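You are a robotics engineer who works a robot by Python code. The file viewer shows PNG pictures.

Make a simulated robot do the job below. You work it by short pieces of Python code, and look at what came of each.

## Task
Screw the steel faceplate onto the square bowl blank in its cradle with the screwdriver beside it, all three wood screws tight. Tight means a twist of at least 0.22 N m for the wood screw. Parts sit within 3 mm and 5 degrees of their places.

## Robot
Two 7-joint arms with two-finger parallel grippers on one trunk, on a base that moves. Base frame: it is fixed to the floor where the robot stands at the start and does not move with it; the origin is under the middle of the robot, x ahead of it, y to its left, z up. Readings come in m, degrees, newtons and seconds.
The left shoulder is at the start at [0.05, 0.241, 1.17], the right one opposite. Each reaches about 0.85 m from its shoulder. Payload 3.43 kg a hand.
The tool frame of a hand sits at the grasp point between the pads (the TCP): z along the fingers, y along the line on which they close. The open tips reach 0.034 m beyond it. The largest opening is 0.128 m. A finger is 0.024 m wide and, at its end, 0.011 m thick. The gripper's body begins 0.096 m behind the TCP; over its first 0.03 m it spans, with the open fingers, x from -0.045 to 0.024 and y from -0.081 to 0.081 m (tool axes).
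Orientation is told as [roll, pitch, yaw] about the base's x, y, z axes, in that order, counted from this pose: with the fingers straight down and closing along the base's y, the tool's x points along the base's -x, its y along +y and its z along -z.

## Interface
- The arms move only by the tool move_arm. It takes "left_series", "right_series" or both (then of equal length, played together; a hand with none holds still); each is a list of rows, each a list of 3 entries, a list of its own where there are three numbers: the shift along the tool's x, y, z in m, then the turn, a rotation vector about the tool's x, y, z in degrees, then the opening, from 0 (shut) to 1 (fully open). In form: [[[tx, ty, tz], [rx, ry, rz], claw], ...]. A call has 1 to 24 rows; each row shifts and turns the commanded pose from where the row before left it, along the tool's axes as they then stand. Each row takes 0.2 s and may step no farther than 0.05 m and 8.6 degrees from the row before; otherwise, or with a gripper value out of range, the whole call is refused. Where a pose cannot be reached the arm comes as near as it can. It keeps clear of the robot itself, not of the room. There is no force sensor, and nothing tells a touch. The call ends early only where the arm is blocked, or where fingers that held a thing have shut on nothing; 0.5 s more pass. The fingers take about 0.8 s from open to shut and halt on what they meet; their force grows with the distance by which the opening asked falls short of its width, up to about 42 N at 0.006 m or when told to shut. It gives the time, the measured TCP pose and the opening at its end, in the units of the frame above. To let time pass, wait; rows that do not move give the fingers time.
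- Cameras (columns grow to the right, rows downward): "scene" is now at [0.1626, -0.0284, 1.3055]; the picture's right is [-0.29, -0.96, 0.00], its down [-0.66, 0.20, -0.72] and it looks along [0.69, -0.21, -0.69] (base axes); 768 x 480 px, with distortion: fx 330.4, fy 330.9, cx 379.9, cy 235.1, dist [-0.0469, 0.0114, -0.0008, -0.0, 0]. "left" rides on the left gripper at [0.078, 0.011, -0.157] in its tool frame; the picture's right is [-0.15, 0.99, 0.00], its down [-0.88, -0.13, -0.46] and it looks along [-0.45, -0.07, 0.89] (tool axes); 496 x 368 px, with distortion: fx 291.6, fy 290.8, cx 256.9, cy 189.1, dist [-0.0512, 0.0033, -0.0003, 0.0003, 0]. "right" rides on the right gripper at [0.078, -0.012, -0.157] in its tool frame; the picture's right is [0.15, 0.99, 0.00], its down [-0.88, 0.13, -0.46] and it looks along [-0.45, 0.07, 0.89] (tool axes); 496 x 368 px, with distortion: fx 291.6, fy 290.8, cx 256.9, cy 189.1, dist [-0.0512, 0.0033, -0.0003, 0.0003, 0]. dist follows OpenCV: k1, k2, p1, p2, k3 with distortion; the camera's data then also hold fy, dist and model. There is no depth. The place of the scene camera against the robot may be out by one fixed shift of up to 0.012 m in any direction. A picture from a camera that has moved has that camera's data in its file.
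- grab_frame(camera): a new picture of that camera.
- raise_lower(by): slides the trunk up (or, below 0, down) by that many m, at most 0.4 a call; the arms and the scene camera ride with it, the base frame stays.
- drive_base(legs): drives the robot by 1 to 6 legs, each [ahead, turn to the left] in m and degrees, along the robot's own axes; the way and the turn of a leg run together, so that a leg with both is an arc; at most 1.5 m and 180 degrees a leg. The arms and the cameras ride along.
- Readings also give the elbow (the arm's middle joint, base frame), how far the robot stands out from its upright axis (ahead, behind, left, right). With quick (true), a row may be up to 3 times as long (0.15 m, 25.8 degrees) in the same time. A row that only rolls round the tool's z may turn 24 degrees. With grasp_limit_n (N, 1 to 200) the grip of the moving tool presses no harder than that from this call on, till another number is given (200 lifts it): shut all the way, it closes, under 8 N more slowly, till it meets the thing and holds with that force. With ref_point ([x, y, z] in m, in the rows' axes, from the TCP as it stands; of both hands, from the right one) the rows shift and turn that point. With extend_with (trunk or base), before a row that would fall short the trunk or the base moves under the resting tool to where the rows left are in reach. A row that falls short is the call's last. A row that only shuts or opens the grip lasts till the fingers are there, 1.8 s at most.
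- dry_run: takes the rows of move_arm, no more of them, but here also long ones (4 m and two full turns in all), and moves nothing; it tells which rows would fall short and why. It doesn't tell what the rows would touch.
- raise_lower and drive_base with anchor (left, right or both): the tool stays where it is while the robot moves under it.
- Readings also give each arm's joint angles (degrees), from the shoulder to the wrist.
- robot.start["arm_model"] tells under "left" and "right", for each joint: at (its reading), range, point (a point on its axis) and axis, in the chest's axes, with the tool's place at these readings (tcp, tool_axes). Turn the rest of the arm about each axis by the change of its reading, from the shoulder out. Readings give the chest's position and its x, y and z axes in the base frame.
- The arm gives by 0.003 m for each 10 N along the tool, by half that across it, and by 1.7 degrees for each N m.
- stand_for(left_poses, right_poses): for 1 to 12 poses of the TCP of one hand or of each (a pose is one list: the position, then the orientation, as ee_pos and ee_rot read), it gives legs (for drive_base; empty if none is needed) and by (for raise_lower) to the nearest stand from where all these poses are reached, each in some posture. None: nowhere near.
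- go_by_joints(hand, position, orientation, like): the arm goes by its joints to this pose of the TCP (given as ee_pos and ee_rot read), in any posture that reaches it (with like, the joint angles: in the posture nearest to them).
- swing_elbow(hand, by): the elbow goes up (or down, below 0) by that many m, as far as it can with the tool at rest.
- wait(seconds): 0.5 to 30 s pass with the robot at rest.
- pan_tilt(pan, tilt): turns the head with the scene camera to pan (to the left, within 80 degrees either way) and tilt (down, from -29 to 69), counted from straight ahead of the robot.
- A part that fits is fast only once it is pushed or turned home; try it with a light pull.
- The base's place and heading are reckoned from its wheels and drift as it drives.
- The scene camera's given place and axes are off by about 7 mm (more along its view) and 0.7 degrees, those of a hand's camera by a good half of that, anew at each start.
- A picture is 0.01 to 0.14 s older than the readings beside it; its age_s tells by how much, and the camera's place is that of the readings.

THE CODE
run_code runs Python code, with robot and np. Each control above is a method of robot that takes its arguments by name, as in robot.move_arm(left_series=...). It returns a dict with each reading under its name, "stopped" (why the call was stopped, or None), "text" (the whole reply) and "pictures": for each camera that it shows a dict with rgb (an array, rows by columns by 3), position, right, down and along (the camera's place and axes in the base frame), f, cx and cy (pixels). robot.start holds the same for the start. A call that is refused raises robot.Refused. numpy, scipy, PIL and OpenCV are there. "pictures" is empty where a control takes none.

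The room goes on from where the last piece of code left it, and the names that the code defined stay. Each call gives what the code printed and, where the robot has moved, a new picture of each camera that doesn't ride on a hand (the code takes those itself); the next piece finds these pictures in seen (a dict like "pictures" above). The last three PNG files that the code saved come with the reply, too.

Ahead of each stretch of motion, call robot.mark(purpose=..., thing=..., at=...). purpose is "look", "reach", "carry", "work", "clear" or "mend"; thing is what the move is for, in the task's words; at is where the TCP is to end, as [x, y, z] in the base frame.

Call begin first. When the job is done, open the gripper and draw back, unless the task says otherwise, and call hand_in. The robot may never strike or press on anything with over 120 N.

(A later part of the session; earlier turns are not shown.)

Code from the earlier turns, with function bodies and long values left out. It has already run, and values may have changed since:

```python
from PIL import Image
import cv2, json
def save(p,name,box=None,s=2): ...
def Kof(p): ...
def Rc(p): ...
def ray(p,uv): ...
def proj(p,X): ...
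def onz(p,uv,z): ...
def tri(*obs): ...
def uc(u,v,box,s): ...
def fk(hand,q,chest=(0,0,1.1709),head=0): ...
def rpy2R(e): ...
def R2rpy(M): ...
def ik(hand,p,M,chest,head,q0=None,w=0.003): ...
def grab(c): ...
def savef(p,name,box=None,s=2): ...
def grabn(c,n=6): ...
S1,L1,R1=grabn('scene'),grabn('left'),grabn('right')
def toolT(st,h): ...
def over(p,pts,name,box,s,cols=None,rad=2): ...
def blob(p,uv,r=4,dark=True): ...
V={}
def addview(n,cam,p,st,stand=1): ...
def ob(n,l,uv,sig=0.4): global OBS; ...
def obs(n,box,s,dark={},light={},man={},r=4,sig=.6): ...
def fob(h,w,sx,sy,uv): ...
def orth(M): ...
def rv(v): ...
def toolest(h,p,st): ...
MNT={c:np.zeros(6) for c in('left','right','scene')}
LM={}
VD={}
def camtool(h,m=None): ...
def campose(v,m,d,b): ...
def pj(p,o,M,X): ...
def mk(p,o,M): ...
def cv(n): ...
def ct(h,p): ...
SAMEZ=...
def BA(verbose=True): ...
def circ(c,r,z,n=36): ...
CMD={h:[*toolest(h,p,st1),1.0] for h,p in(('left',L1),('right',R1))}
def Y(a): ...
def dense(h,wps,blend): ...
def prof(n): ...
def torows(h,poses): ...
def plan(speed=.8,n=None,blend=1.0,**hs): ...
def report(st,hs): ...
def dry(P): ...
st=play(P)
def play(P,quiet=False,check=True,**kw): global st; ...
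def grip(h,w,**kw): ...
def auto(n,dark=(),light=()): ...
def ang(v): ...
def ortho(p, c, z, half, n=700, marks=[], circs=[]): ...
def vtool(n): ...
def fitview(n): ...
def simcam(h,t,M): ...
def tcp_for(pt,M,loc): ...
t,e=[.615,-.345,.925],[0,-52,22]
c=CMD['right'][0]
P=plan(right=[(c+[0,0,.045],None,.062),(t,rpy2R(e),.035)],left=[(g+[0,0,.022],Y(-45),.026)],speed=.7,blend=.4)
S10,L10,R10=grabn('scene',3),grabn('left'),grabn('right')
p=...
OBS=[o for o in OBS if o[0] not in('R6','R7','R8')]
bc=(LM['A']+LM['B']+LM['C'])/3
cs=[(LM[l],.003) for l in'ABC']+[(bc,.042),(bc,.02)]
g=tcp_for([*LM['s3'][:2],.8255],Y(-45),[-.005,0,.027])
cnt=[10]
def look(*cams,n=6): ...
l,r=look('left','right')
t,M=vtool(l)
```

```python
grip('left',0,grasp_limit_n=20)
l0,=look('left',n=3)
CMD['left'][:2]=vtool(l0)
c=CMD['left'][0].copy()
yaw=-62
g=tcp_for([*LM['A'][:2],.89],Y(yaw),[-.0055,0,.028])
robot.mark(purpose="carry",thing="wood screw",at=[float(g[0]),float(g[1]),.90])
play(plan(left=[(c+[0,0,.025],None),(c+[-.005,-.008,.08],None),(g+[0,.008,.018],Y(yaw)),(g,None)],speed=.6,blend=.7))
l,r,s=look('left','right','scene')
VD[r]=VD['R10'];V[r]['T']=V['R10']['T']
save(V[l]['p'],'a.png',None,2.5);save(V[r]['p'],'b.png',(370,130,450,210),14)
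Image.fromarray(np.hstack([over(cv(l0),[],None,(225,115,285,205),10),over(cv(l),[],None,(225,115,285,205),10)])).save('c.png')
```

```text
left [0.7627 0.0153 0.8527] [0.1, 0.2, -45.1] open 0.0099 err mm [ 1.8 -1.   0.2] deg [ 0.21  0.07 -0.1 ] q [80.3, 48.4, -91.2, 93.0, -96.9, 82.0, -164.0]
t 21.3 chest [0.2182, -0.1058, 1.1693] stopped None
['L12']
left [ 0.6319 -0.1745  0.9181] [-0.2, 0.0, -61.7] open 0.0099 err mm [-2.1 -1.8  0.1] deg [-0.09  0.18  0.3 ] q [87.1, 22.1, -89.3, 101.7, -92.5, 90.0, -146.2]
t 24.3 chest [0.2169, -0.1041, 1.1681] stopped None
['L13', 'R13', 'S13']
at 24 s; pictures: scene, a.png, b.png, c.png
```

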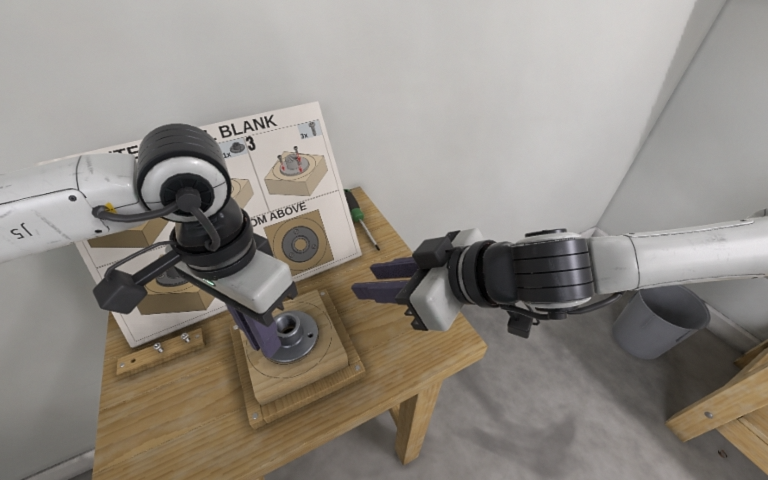

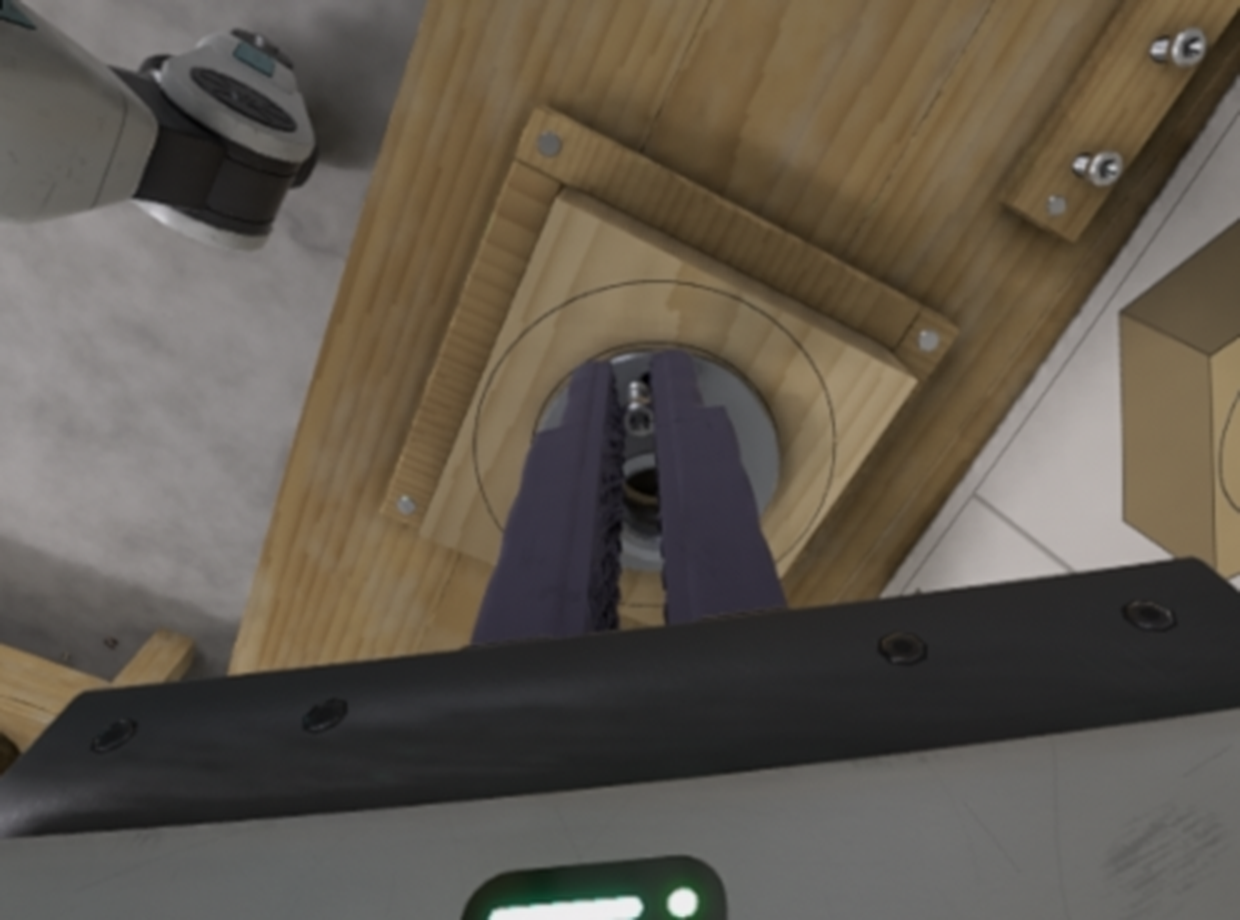

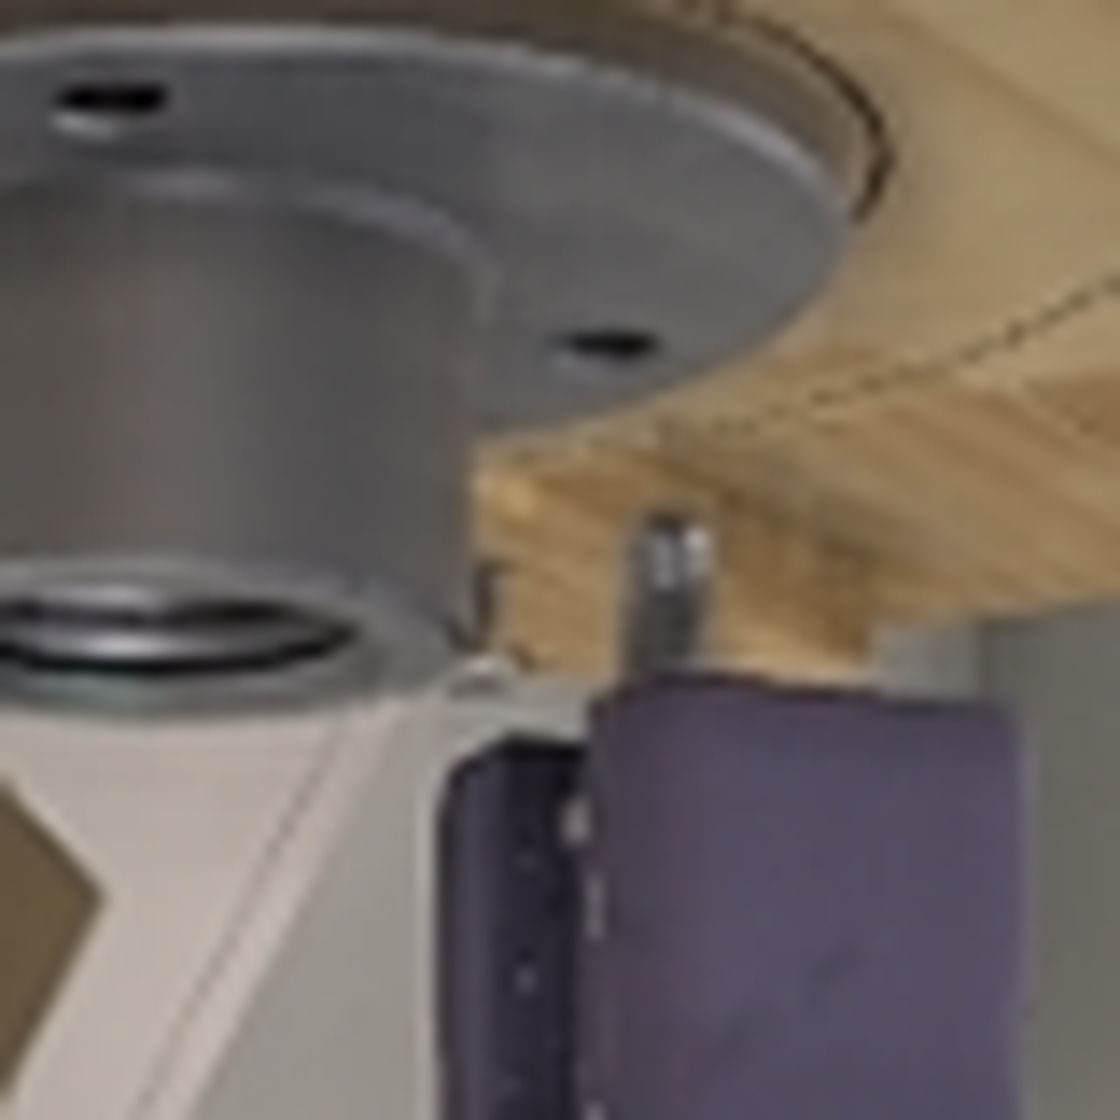

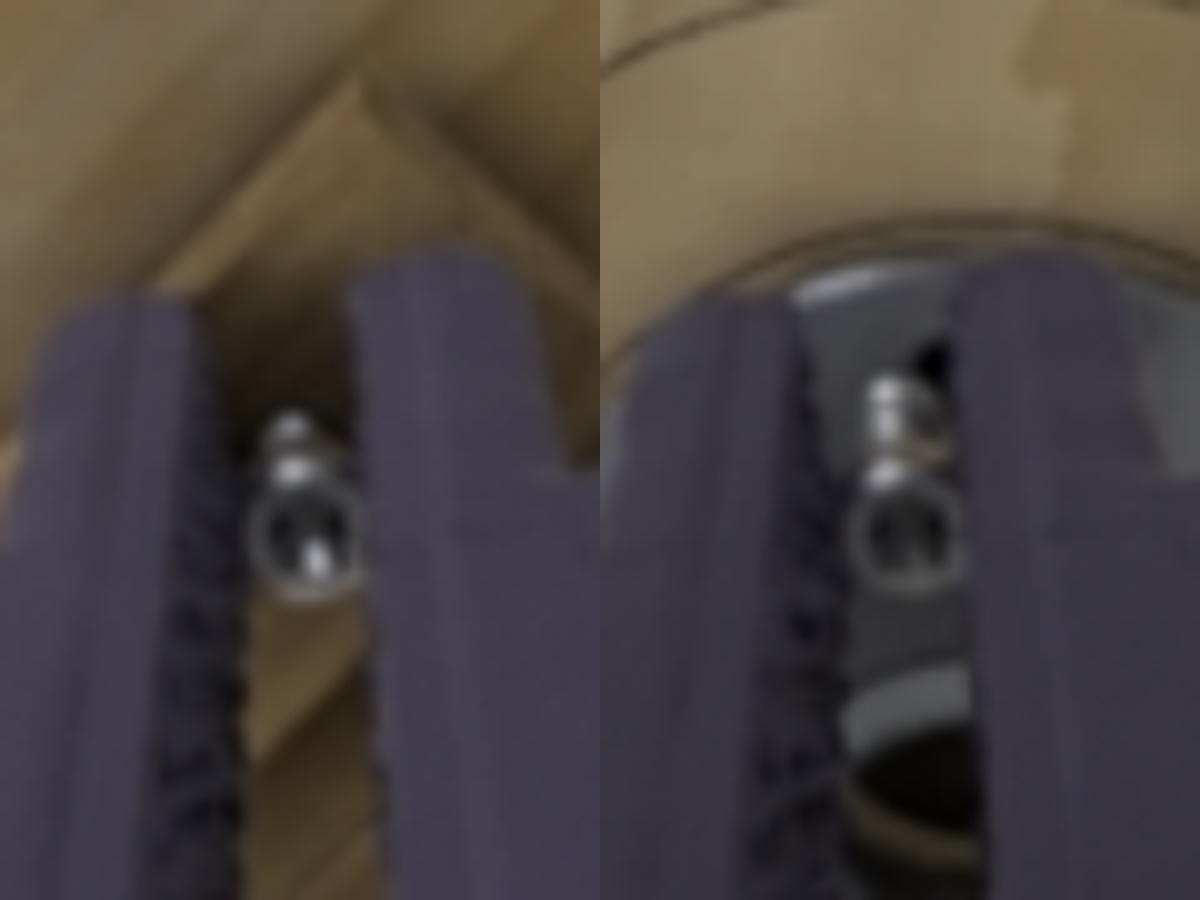

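```python
del V['R13']['T'];del VD['R13']
auto('L13',[],['nFL','nFR','nBL','n1']);obs('L13',(0,0),2.5,man=dict(s1=(1107,168),s2=(1190,47)))
def track(ref,n,ls,r=7):
    g0=cv2.cvtColor(V[ref]['p']['rgb'],cv2.COLOR_RGB2GRAY);g1=cv2.cvtColor(V[n]['p']['rgb'],cv2.COLOR_RGB2GRAY)
    for o in [o for o in OBS if o[0]==ref and o[1] in ls]:
        u,v=np.round(o[2]).astype(int);k=8
        A=cv2.resize(V[ref]['p']['rgb'][v-r:v+r+1,u-r:u+r+1].astype(np.float32),None,fx=k,fy=k,interpolation=cv2.INTER_CUBIC)[k:-k,k:-k]
        B=cv2.resize(V[n]['p']['rgb'][v-r-4:v+r+5,u-r-4:u+r+5].astype(np.float32),None,fx=k,fy=k,interpolation=cv2.INTER_CUBIC)[k:-k,k:-k]
        m=cv2.matchTemplate(B,A,cv2.TM_CCOEFF_NORMED);_,mx,_,loc=cv2.minMaxLoc(m);d=np.array(loc)/k-4
        print(o[1],d,round(mx,2),end='; ')
        if mx>.85: ob(n,o[1],o[2]+d,o[3])
    print()
obs('R10',(0,0),2.5,man=dict(nFR=(1040,101),nBR=(689,284)),sig=.4)
OBS=[o for o in OBS if o[1]!='neck']
track('R10','R13',['nFR','nBR','hA','hB','hC','cBR','tBR','bBR'])
BA(False)
for k in ['A','B','C','hA','hB','hC','s1','s2']:print(k,LM[k])
print(MNT)
t,M=vtool('L13');print('tool',t,R2rpy(M))
tip,e=tri((cv('L13'),uc(303,412,(225,115),10)),(cv('R13'),uc(669,525,(370,130),14)));print(tip,e,M.T@(tip-t))
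hd=onz(ct('left',L1),uc(309,535,(225,115),10),.028);print('head',hd,t+M@hd)
a=over(cv('L13'),circ(LM['hA'],.0033,LM['hA'][2],16)+circ(tip,.003,tip[2],16),None,(235,135,275,185),16)
b=over(cv('R13'),circ(LM['hA'],.0033,LM['hA'][2],16)+circ(tip,.003,tip[2],16)+circ(t+M@hd,.0055,(t+M@hd)[2],16),None,(395,145,435,195),16)
Image.fromarray(np.hstack([a,b])).save('a.png')
```

```text
L13 nFL [-0.8  0.5]; L13 nFR [-0.8  0.8]; L13 nBL [-0.8  0.1]; L13 n1 [-1.1  0.8]; 
hB [ 0.375 -0.125] 0.97; hC [0.375 0.   ] 0.98; hA [0.625 0.125] 0.83; tBR [0.5 0.5] 0.99; cBR [0.    0.125] 0.99; bBR [0.125 0.125] 0.99; nFR [ 0.5   -0.625] 0.96; nBR [0.25  0.125] 0.97; 
A [ 0.6365 -0.1776  0.8506]
B [ 0.6304 -0.2328  0.8505]
C [ 0.6805 -0.2107  0.8506]
hA [ 0.6374 -0.1778  0.8549]
hB [ 0.6315 -0.2333  0.8548]
hC [ 0.6828 -0.2104  0.8549]
s1 [ 0.7558 -0.067   0.8254]
s2 [ 0.7601 -0.0274  0.8253]
{'left': array([-0.0038,  0.0004, -0.003 , -0.0054, -0.0041,  0.002 ]), 'right': array([-0.0026, -0.0013,  0.0011,  0.0083,  0.0022,  0.0006]), 'scene': array([0.0043, 0.0044, 0.0085, 0.0059, 0.0049, 0.0024])}
tool [ 0.6316 -0.1741  0.917 ] [ -0.2857   0.0135 -61.6827]
[ 0.633  -0.1772  0.8688] [0.0001, 0.0001] [-0.0035 -0.      0.0482]
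head [-0.005   0.0001  0.028 ] [ 0.6339 -0.1784  0.889 ]
at 24 s; pictures: a.png
```

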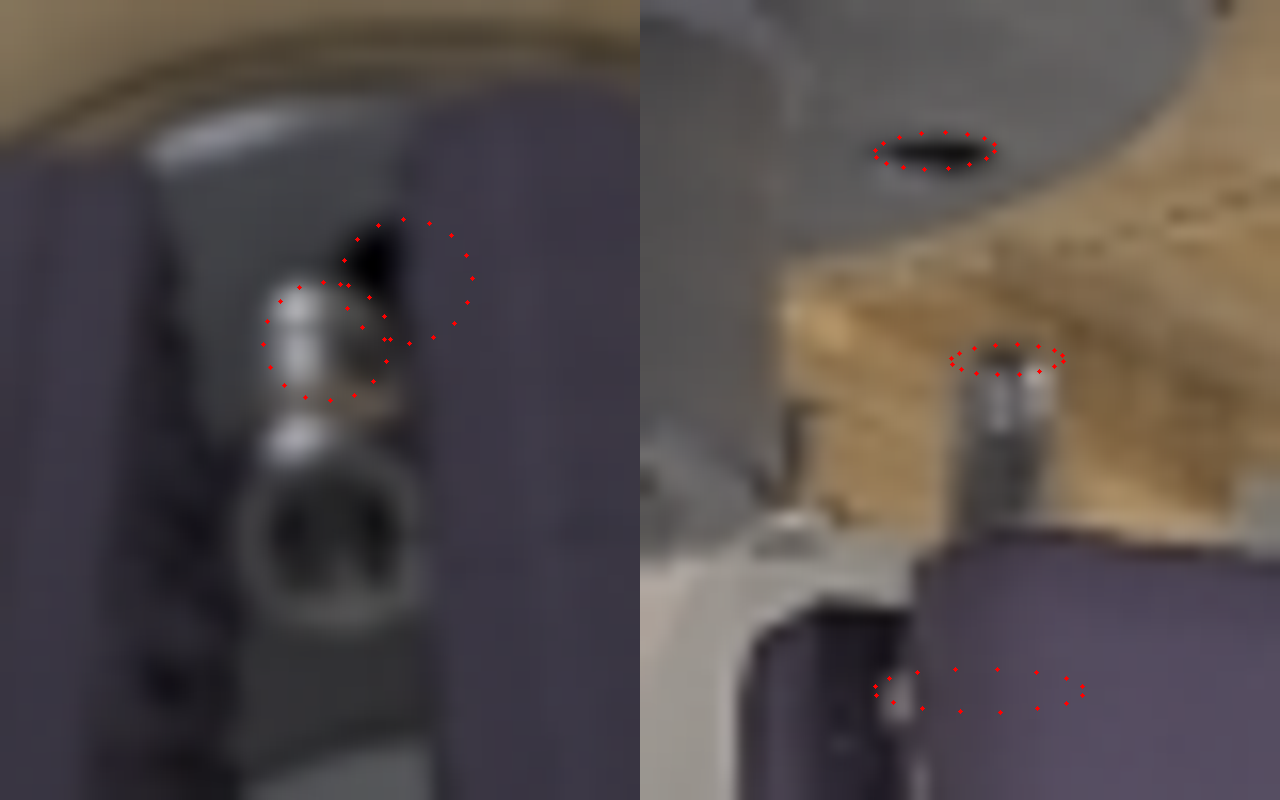

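```python
CMD['left'][:2]=vtool('L13')
tipT=M.T@(tip-t)
M2=Y(-62)@rv(np.radians([0,-2,0]))
tg=np.r_[(0.7*LM['hA']+.3*LM['A'])[:2],.8585]
play(plan(left=[(tcp_for(tg+[0,0,.004],M2,tipT),M2),(tcp_for(tg,M2,tipT),None)],speed=.15,blend=0))
RL=['nFR','nBR','cBR','tBR','bBR']
def look2(light):
    l,r=look('left','right');auto(l,[],light);fitview(l);track('R10',r,RL);fitview(r);return l,r
def showtip(l,r,h,name='a.png'):
    t,M=vtool(l);tip=t+M@tipT;print('tip',tip,'minus hole',((tip-LM[h])*1e3).round(1))
    pts=circ(LM[h],.0033,LM[h][2],12)+circ(tip,.003,tip[2],12);cols=[(255,0,0)]*12+[(0,255,0)]*12
    u,v=proj(cv(r),LM[h])[0].round().astype(int)
    a=over(cv(l),pts,None,(235,135,275,185),16,cols);b=over(cv(r),pts,None,(u-20,v-12,u+20,v+38),16,cols)
    Image.fromarray(np.hstack([a,b])).save(name);return tip
l,r=look2(['nFL','nFR','nBL','n1']);tip=showtip(l,r,'hA')
```

```text
left [ 0.6367 -0.1712  0.9063] [0.2, -2.0, -62.3] open 0.0099 err mm [ 2.   2.  -0.2] deg [ 0.09 -0.18 -0.29] q [86.0, 23.4, -90.0, 103.0, -95.3, 87.7, -146.7]
t 25.5 chest [0.2169, -0.1041, 1.1681] stopped None
['L14', 'R14']
L14 nFL [ 0.9 -0.9]; L14 nFR [ 0.2 -1. ]; L14 nBL [ 0.2 -0.9]; L14 n1 [ 0.1 -0.4]; 
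L14 d [-0.13 -0.52  0.4 ] res 0.97 tool [ 0.6368 -0.1727  0.9064]
tBR [0.75 0.5 ] 0.99; cBR [0.125 0.125] 0.98; bBR [0.25 0.  ] 0.99; nFR [ 0.625 -0.375] 0.96; nBR [0.375 0.125] 0.97; 
R14 d [ 0.01  0.14 -0.05] res 1.07 tool [ 0.6162 -0.3459  0.9232]
tip [ 0.6393 -0.1772  0.8584] minus hole [2.  0.6 3.5]
at 26 s; pictures: scene, a.png
```

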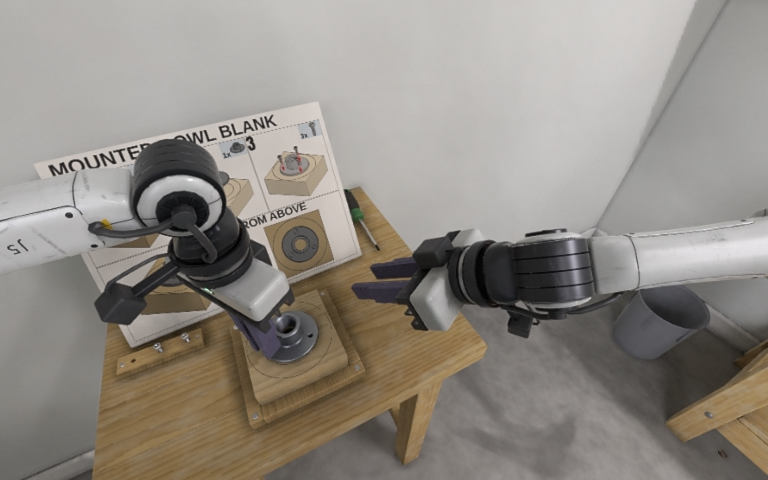

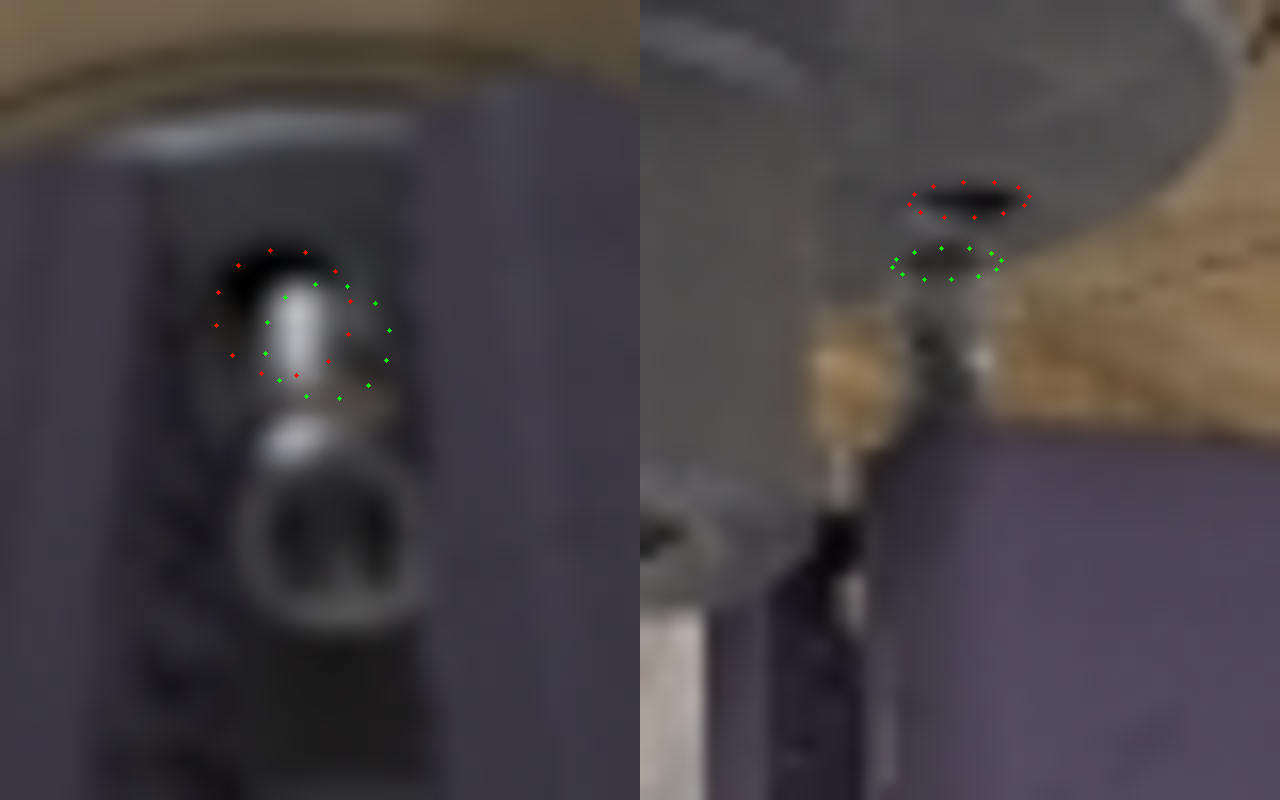

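```python
def nudge(h,*ds,**kw):
    c,M,k=CMD[h];return play({h:[(c+np.array(d)*1e-3,M,k) for d in ds]},check=False,**kw)
nudge('left',[-2.0,-.5,-1.2])
l,r=look2(['nFL','nFR','nBL','n1']);tip=showtip(l,r,'hA')
```

```text
left [ 0.6343 -0.1737  0.9048] [0.2, -2.0, -62.3] open 0.0099 err mm [ 1.6 -0.  -0.5] deg [ 0.09 -0.18 -0.29] q [85.9, 23.3, -90.1, 103.3, -95.4, 87.7, -146.3]
t 26.1 chest [0.2169, -0.104, 1.1681] stopped None
['L15', 'R15']
L15 nFL [ 0.8 -0.2]; L15 nFR [ 0.3 -0.2]; L15 nBL [-0.1 -0.5]; L15 n1 [-0.5  0.1]; 
L15 d [-0.14 -0.1   0.42] res 0.96 tool [ 0.6348 -0.1733  0.9051]
tBR [0.625 0.375] 0.99; cBR [0.25  0.125] 0.99; bBR [0.25  0.125] 0.99; nFR [ 0.625 -0.625] 0.96; nBR [0.375 0.125] 0.96; 
R15 d [ 0.08  0.11 -0.01] res 1.37 tool [ 0.6163 -0.3458  0.9232]
tip [ 0.6373 -0.1778  0.8571] minus hole [-0.   0.   2.1]
at 26 s; pictures: scene, a.png
```

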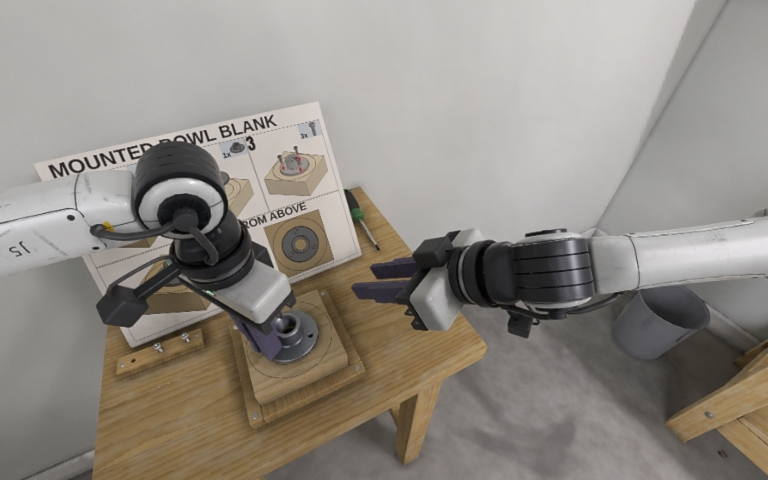

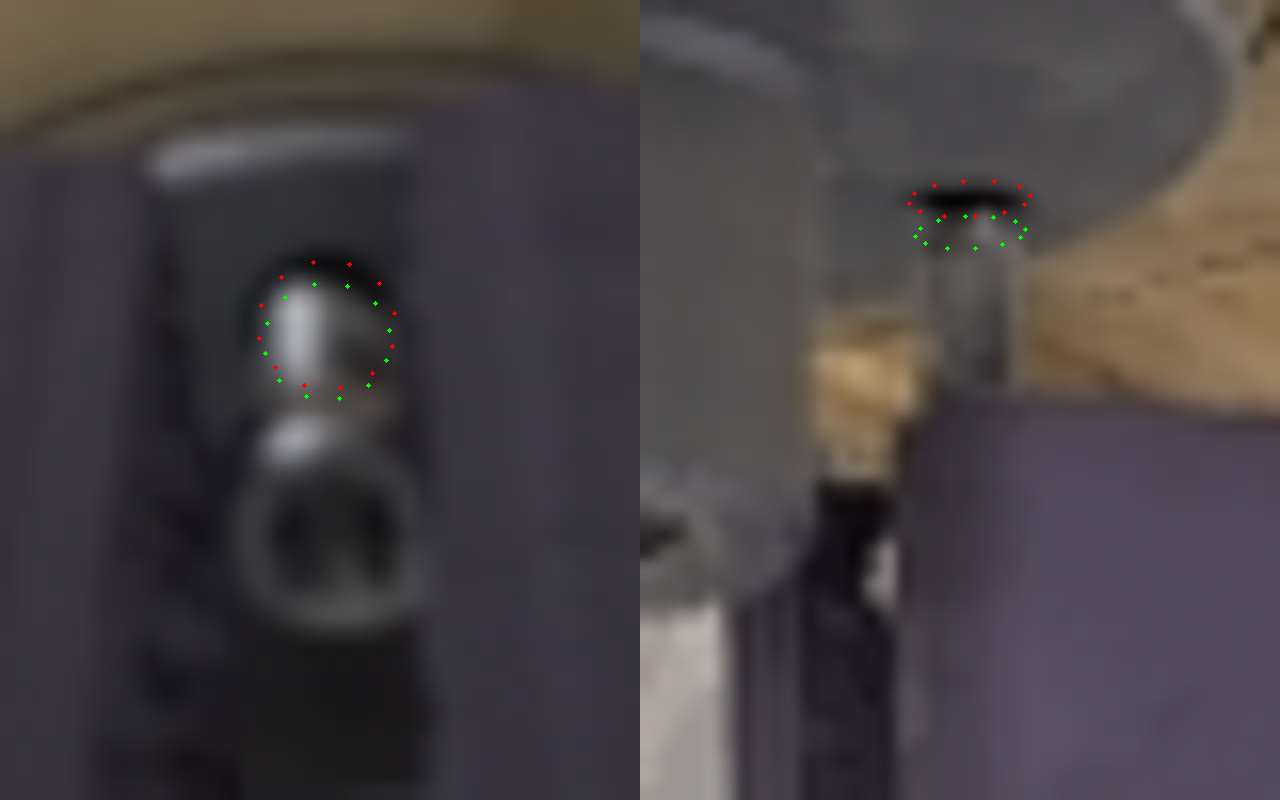

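```python
nudge('left',[0,0,-2],[0,0,-4],[-.4,.1,-6],[-.5,.1,-8])
l,r=look2(['nFL','nFR','nBL','n1']);tip=showtip(l,r,'hA')
```

```text
left [ 0.6333 -0.1724  0.8988] [0.2, -2.0, -62.3] open 0.0099 err mm [1.1 1.2 1.5] deg [ 0.09 -0.18 -0.29] q [85.3, 23.3, -90.6, 103.2, -96.2, 87.0, -146.3]
t 27.2 chest [0.2169, -0.1041, 1.1681] stopped None
['L16', 'R16']
L16 nFL [ 0.1 -0.9]; L16 nFR [-0.6 -0.1]; L16 nBL [ 0.3 -0.9]; L16 n1 [ 0.1 -0.4]; 
L16 d [ 0.19 -0.42 -0.12] res 0.88 tool [ 0.6342 -0.1731  0.8989]
tBR [0.5   0.375] 0.99; cBR [0.125 0.125] 0.99; bBR [0.125 0.   ] 0.99; nFR [ 0.5   -0.625] 0.96; nBR [0.375 0.125] 0.96; 
R16 d [ 0.02  0.16 -0.01] res 1.18 tool [ 0.6163 -0.3458  0.9232]
tip [ 0.6368 -0.1776  0.8509] minus hole [-0.6  0.3 -4. ]
at 27 s; pictures: scene, a.png
```

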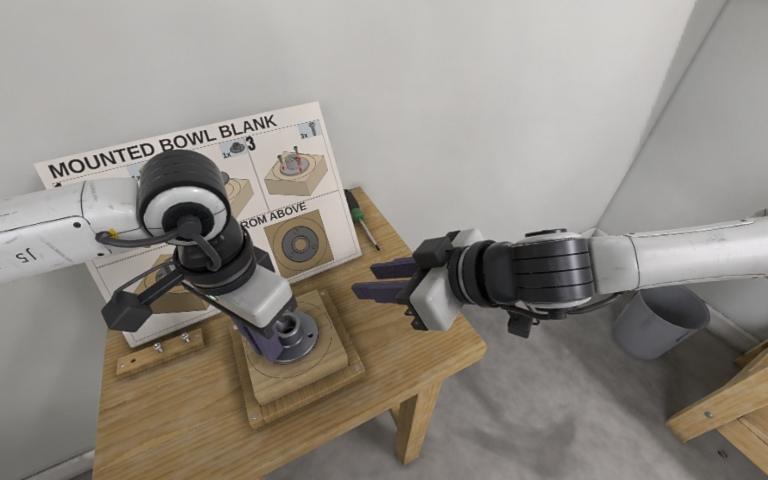

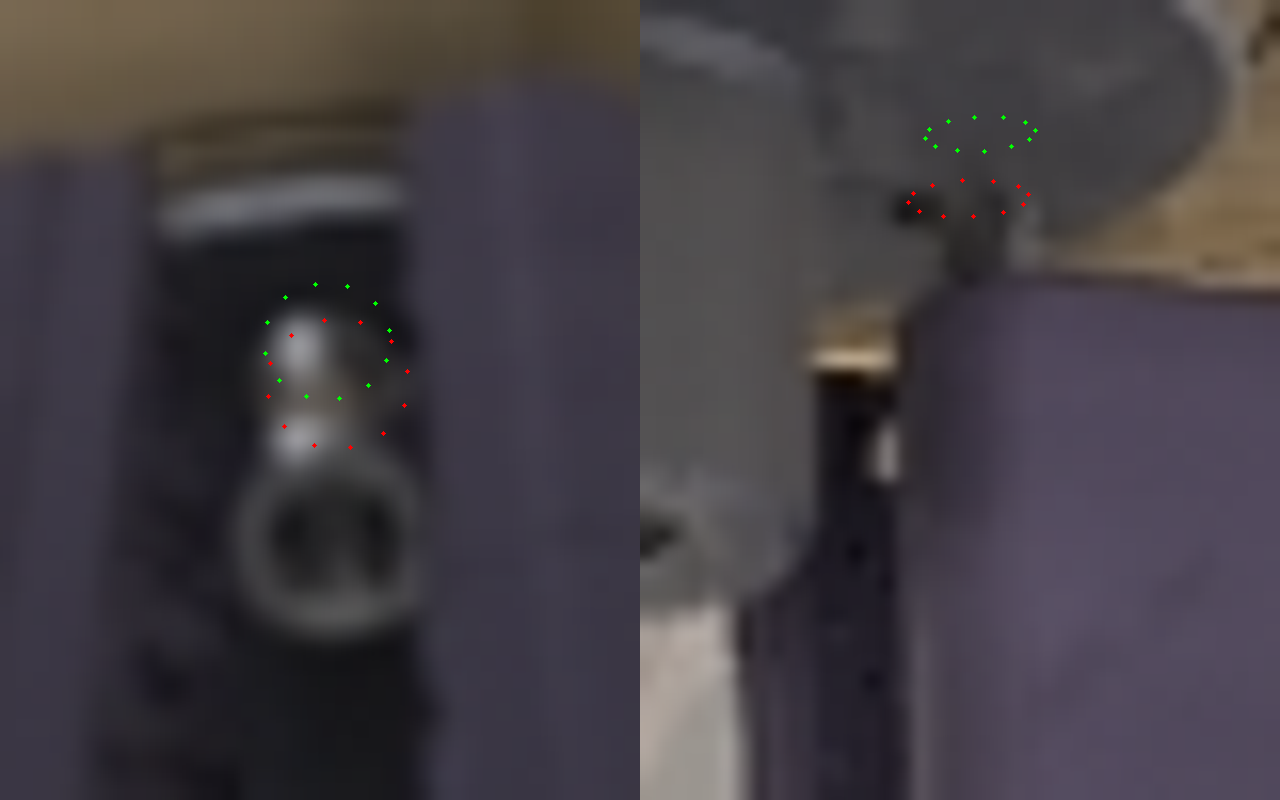

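```python
def twist(h,loc,degs,dz=None,claw=None,**kw):
    # turn clockwise from above about the vertical through tool point loc
    c,M,k=CMD[h];p=c+M@np.array(loc);out=[]
    for i,a in enumerate(degs):
        N=rv([0,0,-np.radians(a)])@M;out.append((p-N@np.array(loc)+[0,0,0 if dz is None else dz[i]*1e-3],N,k))
    return play({h:out},**kw)
robot.mark(purpose="work",thing="wood screw",at=[float(x) for x in CMD['left'][0]])
twist('left',tipT,[6,12,18],[0,-.2,-.4])
l,r=look2(['nFL','nFR','nBL','n1']);tip=showtip(l,r,'hA')
```

```text
left [ 0.6363 -0.1718  0.8979] [0.7, -1.8, -80.2] open 0.0099 err mm [2.5 1.3 1. ] deg [ 0.32 -0.65 -0.18] q [85.6, 23.4, -91.0, 102.9, -95.6, 86.6, -164.7]
t 28.2 chest [0.217, -0.1042, 1.1681] stopped None
['L17', 'R17']
L17 nFL [ 1.3 -1.4]; L17 nFR [ 0.4 -0.4]; L17 nBL [ 1.3 -1.3]; L17 n1 [ 1.2 -0.7]; 
L17 d [-0.71 -0.7   0.04] res 1.0 tool [ 0.6354 -0.1728  0.8982]
tBR [0.625 0.375] 0.99; cBR [0.125 0.125] 0.98; bBR [0.25  0.125] 0.99; nFR [ 0.75 -0.5 ] 0.95; nBR [0.375 0.125] 0.97; 
R17 d [ 0.05  0.15 -0.05] res 1.28 tool [ 0.6164 -0.3458  0.9231]
tip [ 0.6368 -0.1777  0.8501] minus hole [-0.6  0.2 -4.8]
at 28 s; pictures: scene, a.png
```

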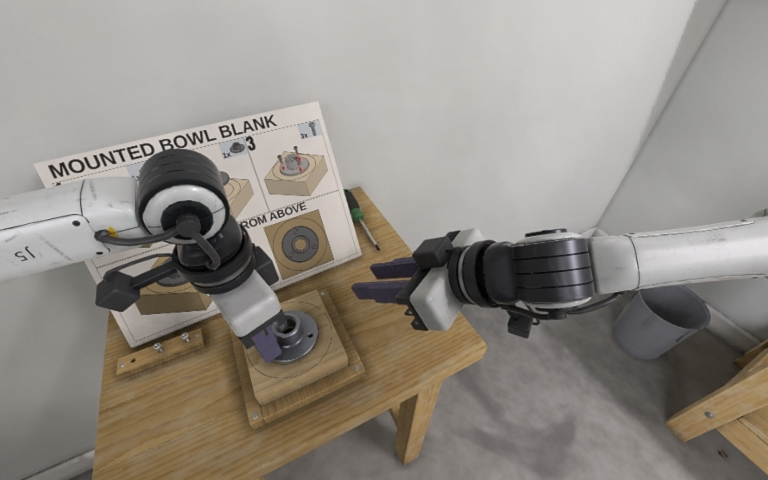

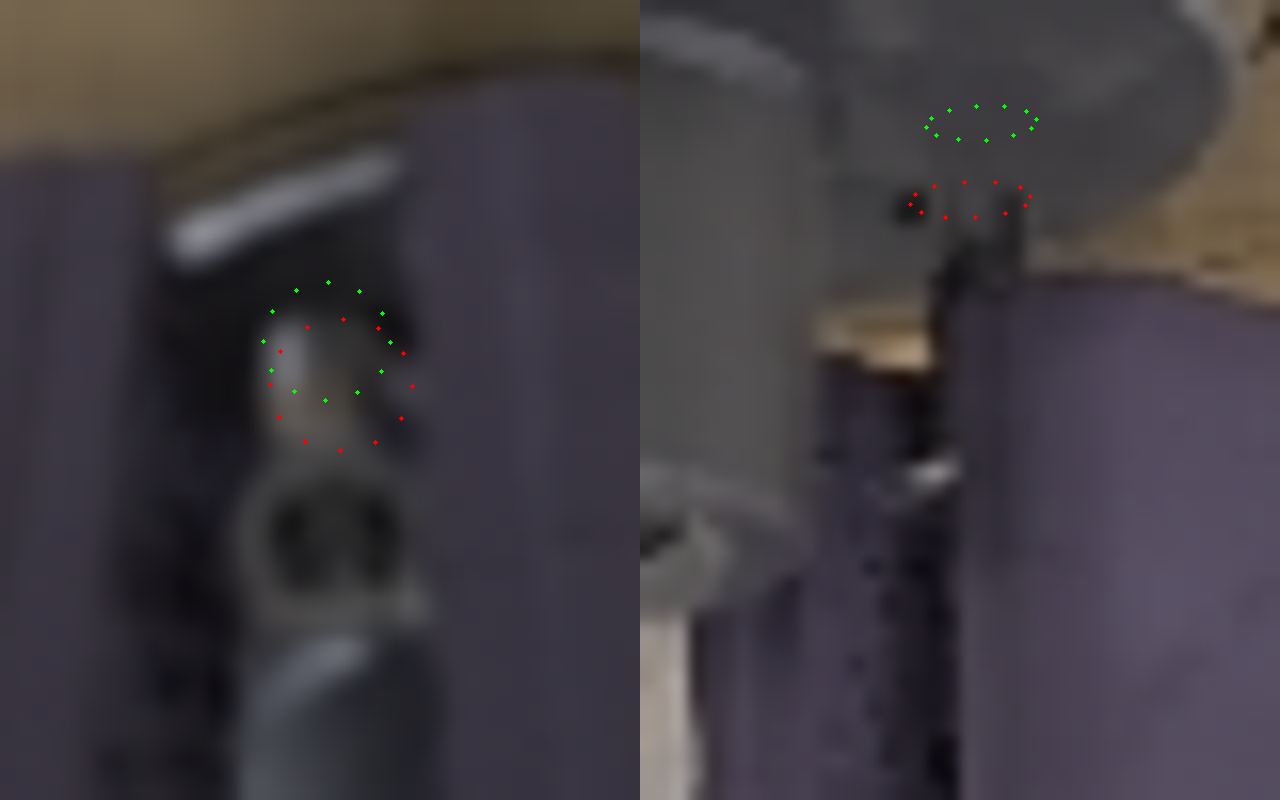

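```python
robot.mark(purpose="clear",thing="wood screw",at=[float(x) for x in CMD['left'][0]+[0,0,.04]])
grip('left',.024)
l,r=look2(['nFL','nFR','nBL','n1']);tip=showtip(l,r,'hA')
print(CMD['left'][0])
```

```text
left [ 0.6363 -0.1716  0.8978] [0.7, -1.8, -80.2] open 0.0238 err mm [2.5 1.5 0.9] deg [ 0.32 -0.65 -0.18] q [85.6, 23.4, -91.0, 102.9, -95.6, 86.6, -164.7]
t 28.9 chest [0.2169, -0.104, 1.1681] stopped None
['L18', 'R18']
L18 nFL [ 1.3 -1.4]; L18 nFR [2.3 1.3]; L18 nBL [ 1.2 -1.5]; L18 n1 [ 1.1 -1. ]; 
L18 d [-0.97 -0.57 -0.1 ] res 3.24 tool [ 0.6352 -0.1724  0.8979]
tBR [0.5   0.375] 0.99; cBR [0.125 0.125] 0.99; bBR [0.25 0.  ] 0.99; nFR [ 0.5   -0.625] 0.96; nBR [0.375 0.125] 0.95; 
R18 d [ 0.06  0.11 -0.01] res 1.19 tool [ 0.6163 -0.3458  0.9232]
tip [ 0.6365 -0.1773  0.8499] minus hole [-0.9  0.5 -5.1]
[ 0.6338 -0.1731  0.8969]
at 29 s; pictures: scene, a.png
```

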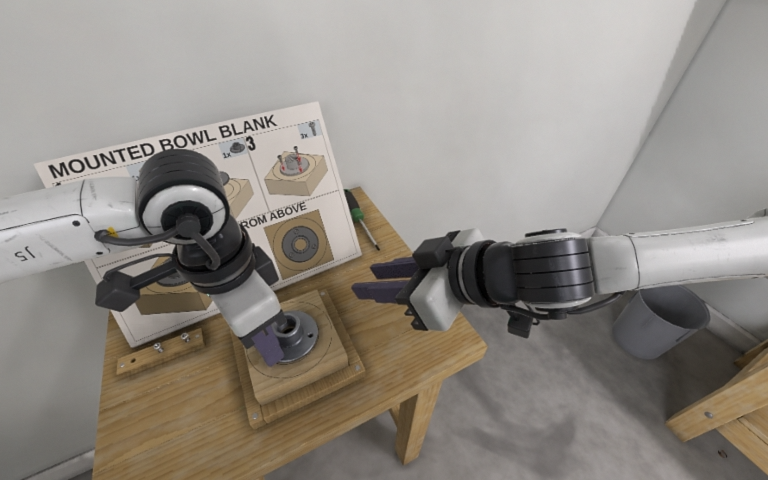

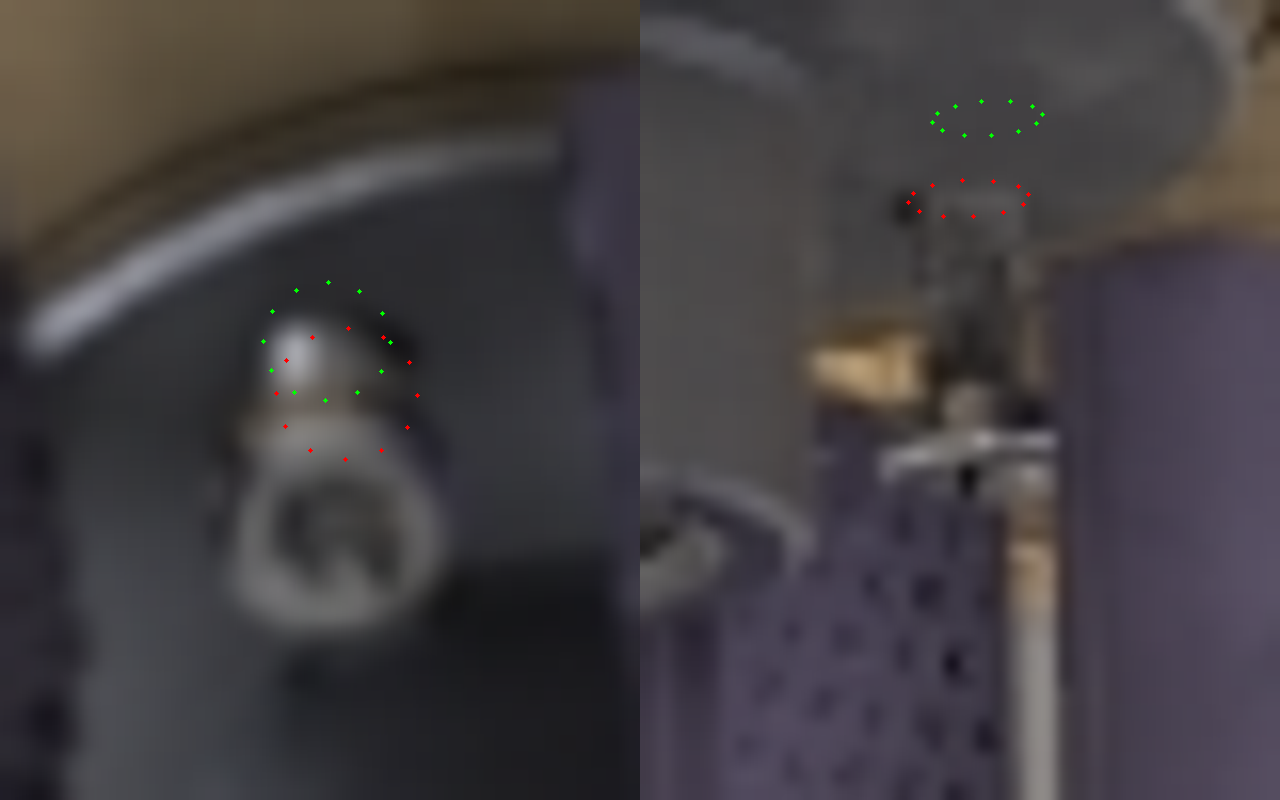

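```python
OBS=[o for o in OBS if not(o[0]=='L18')]
CMD['left'][:2]=vtool('L17');c=CMD['left'][0].copy()
g=tcp_for([*LM['s2'][:2],.826],Y(2),[.005,0,.027])
robot.mark(purpose="reach",thing="wood screw",at=[float(x) for x in g])
play(plan(left=[(c+[0,0,.035],None),(g+[-.004,-.006,.055],Y(-4),.024),(g+[0,0,.018],Y(2))],speed=.9,blend=.35))
l,r=look('left','right');save(V[l]['p'],'a.png',None,2.5);save(V[r]['p'],'b.png',(320,110,460,230),8)
```

```text
left [ 0.7639 -0.0262  0.8687] [0.2, 0.3, 2.1] open 0.0238 err mm [-1.2  1.  -2.3] deg [0.19 0.31 0.1 ] q [82.0, 41.9, -90.2, 89.7, -95.7, 84.7, -113.9]
t 32.2 chest [0.2169, -0.1052, 1.1708] stopped None
['L19', 'R19']
at 32 s; pictures: scene, a.png, b.png
```

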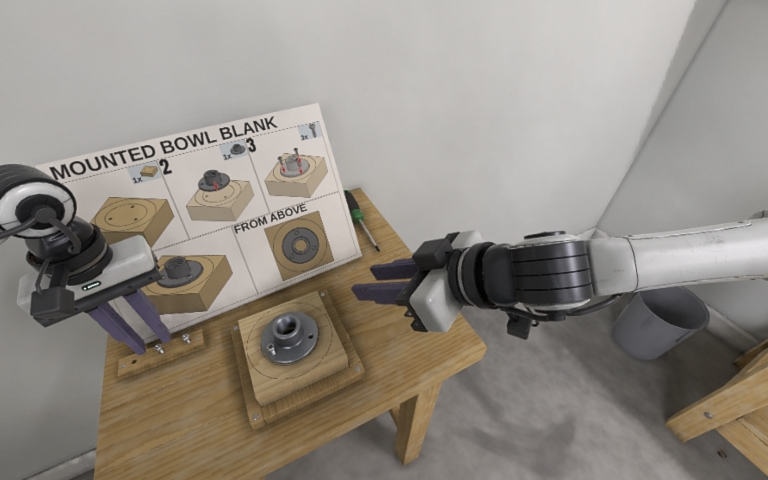

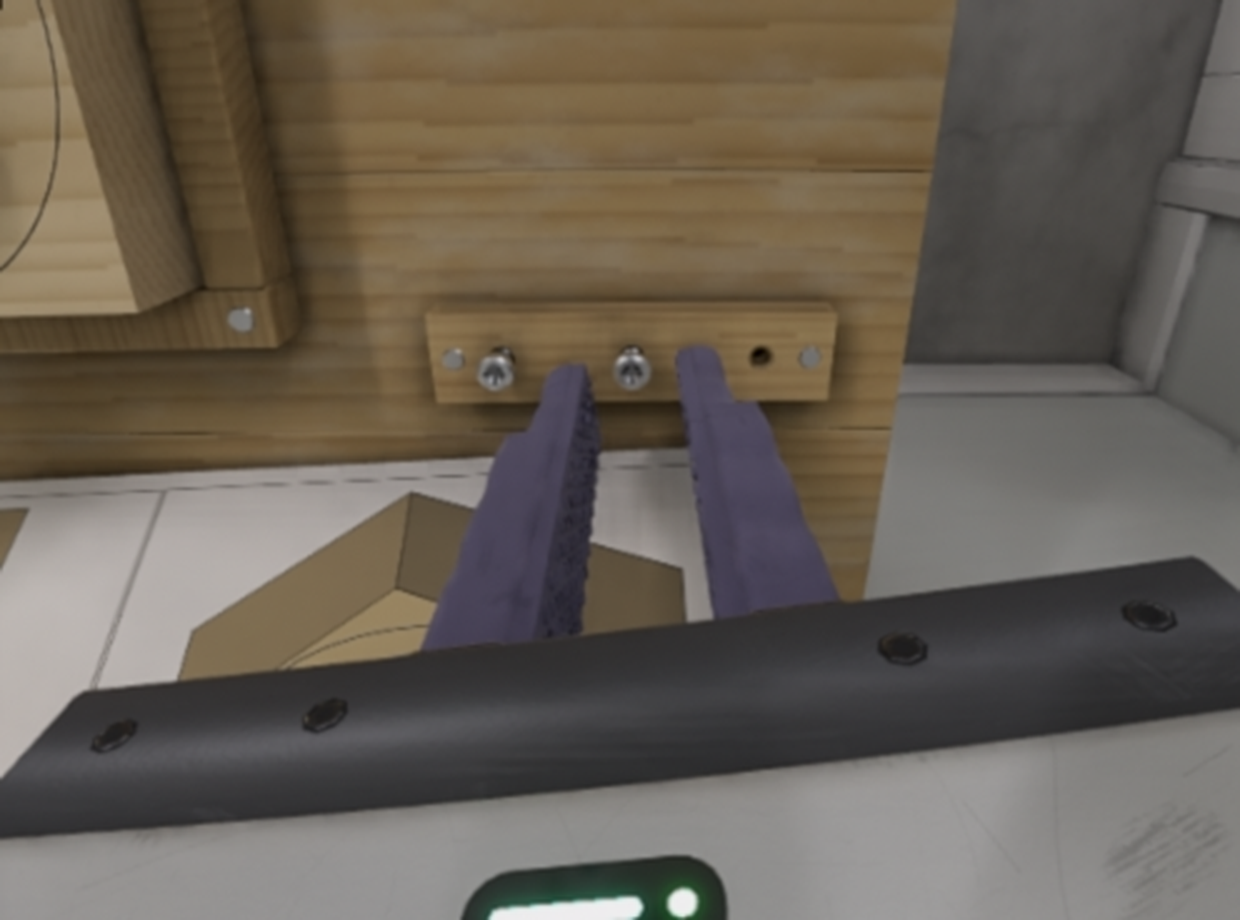

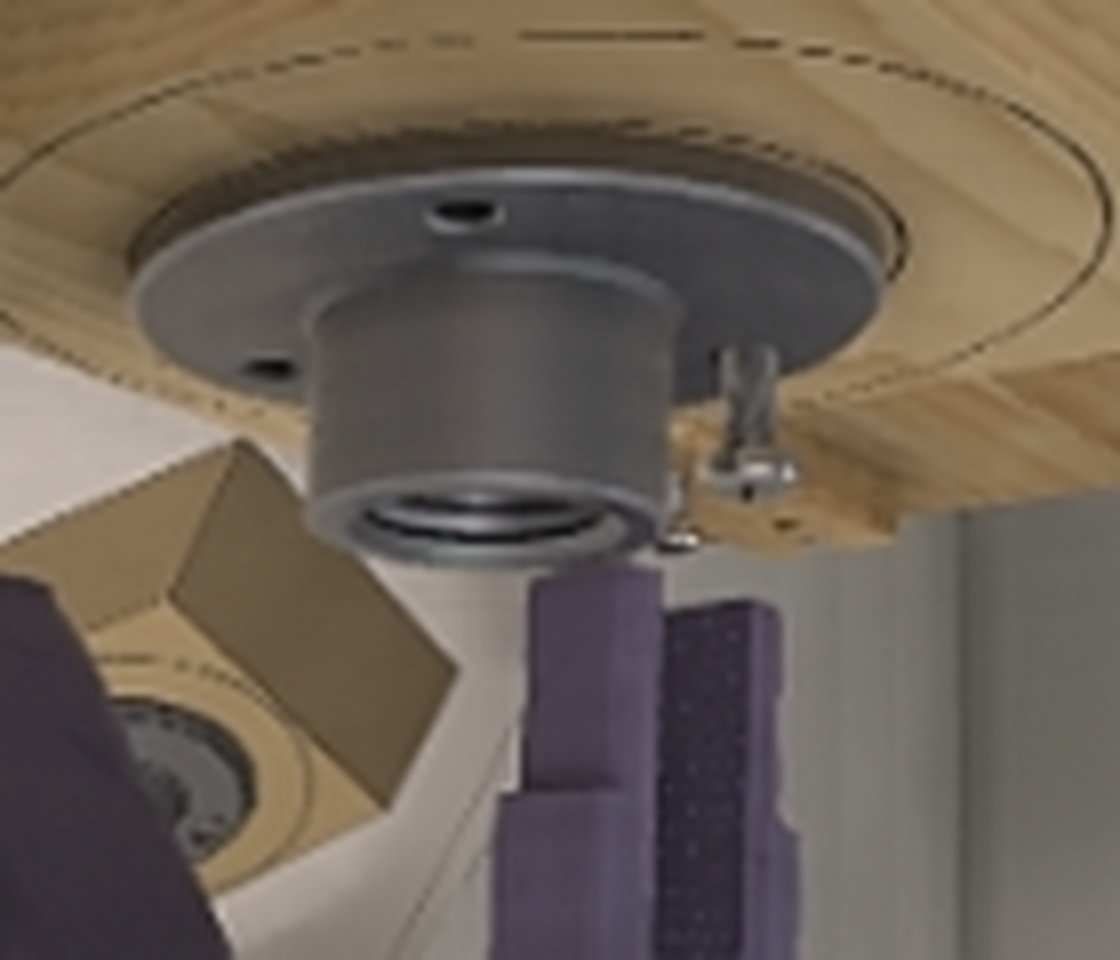

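```python
auto(l,[],['nBL','n1','n2']);obs(l,(0,0),2.5,man=dict(s1=(495,373),s2=(632,371),bBL=(138,313)));fitview(l)
def fuse(h,n,a=.6):
    t,M=vtool(n);CMD[h][0]=CMD[h][0]+a*(t-CMD[h][0]);CMD[h][1]=orth((1-a)*CMD[h][1]+a*M)
fuse('left',l,.5)
s2=onz(cv(l),uc(632,371,(0,0),2.5),.8253);print(s2,LM['s2'])
g=tcp_for([*s2[:2],.826],Y(2),[.005,0,.027])
play(plan(left=[(g+[0,0,.008],Y(2)),(g,None,.021)],speed=.2,blend=.1))
l,=look('left');auto(l,[],['nBL','n1','n2']);fitview(l);t,M=vtool(l);print(M.T@(s2-t))
over(cv(l),[s2,t+M@[.005,0,.028]],'b.png',(205,115,305,205),8);
```

```text
L19 nBL [ 0.8 -1.7]; L19 n1 [-0.5 -1.9]; L19 n2 [ 0.4 -1.4]; 
L19 d [ 0.69 -0.36  1.04] res 2.9 tool [ 0.7645 -0.0266  0.8694]
[ 0.7599 -0.0273  0.8253] [ 0.7601 -0.0274  0.8253]
left [ 0.765  -0.0266  0.852 ] [-0.2, -0.2, 2.0] open 0.021 err mm [ 0.1  0.5 -1. ] deg [-0.19 -0.21 -0.  ] q [80.2, 41.8, -90.9, 89.4, -97.3, 82.4, -114.0]
t 33.2 chest [0.2169, -0.105, 1.1708] stopped None
['L20']
L20 nBL [0.5 0.2]; L20 n1 [-0.8 -0. ]; L20 n2 [0.7 0.3]; 
L20 d [-0.06 -0.09 -0.13] res 1.78 tool [ 0.7652 -0.0261  0.8518]
[ 0.0054 -0.0009  0.0265]
at 33 s; pictures: scene, b.png
```

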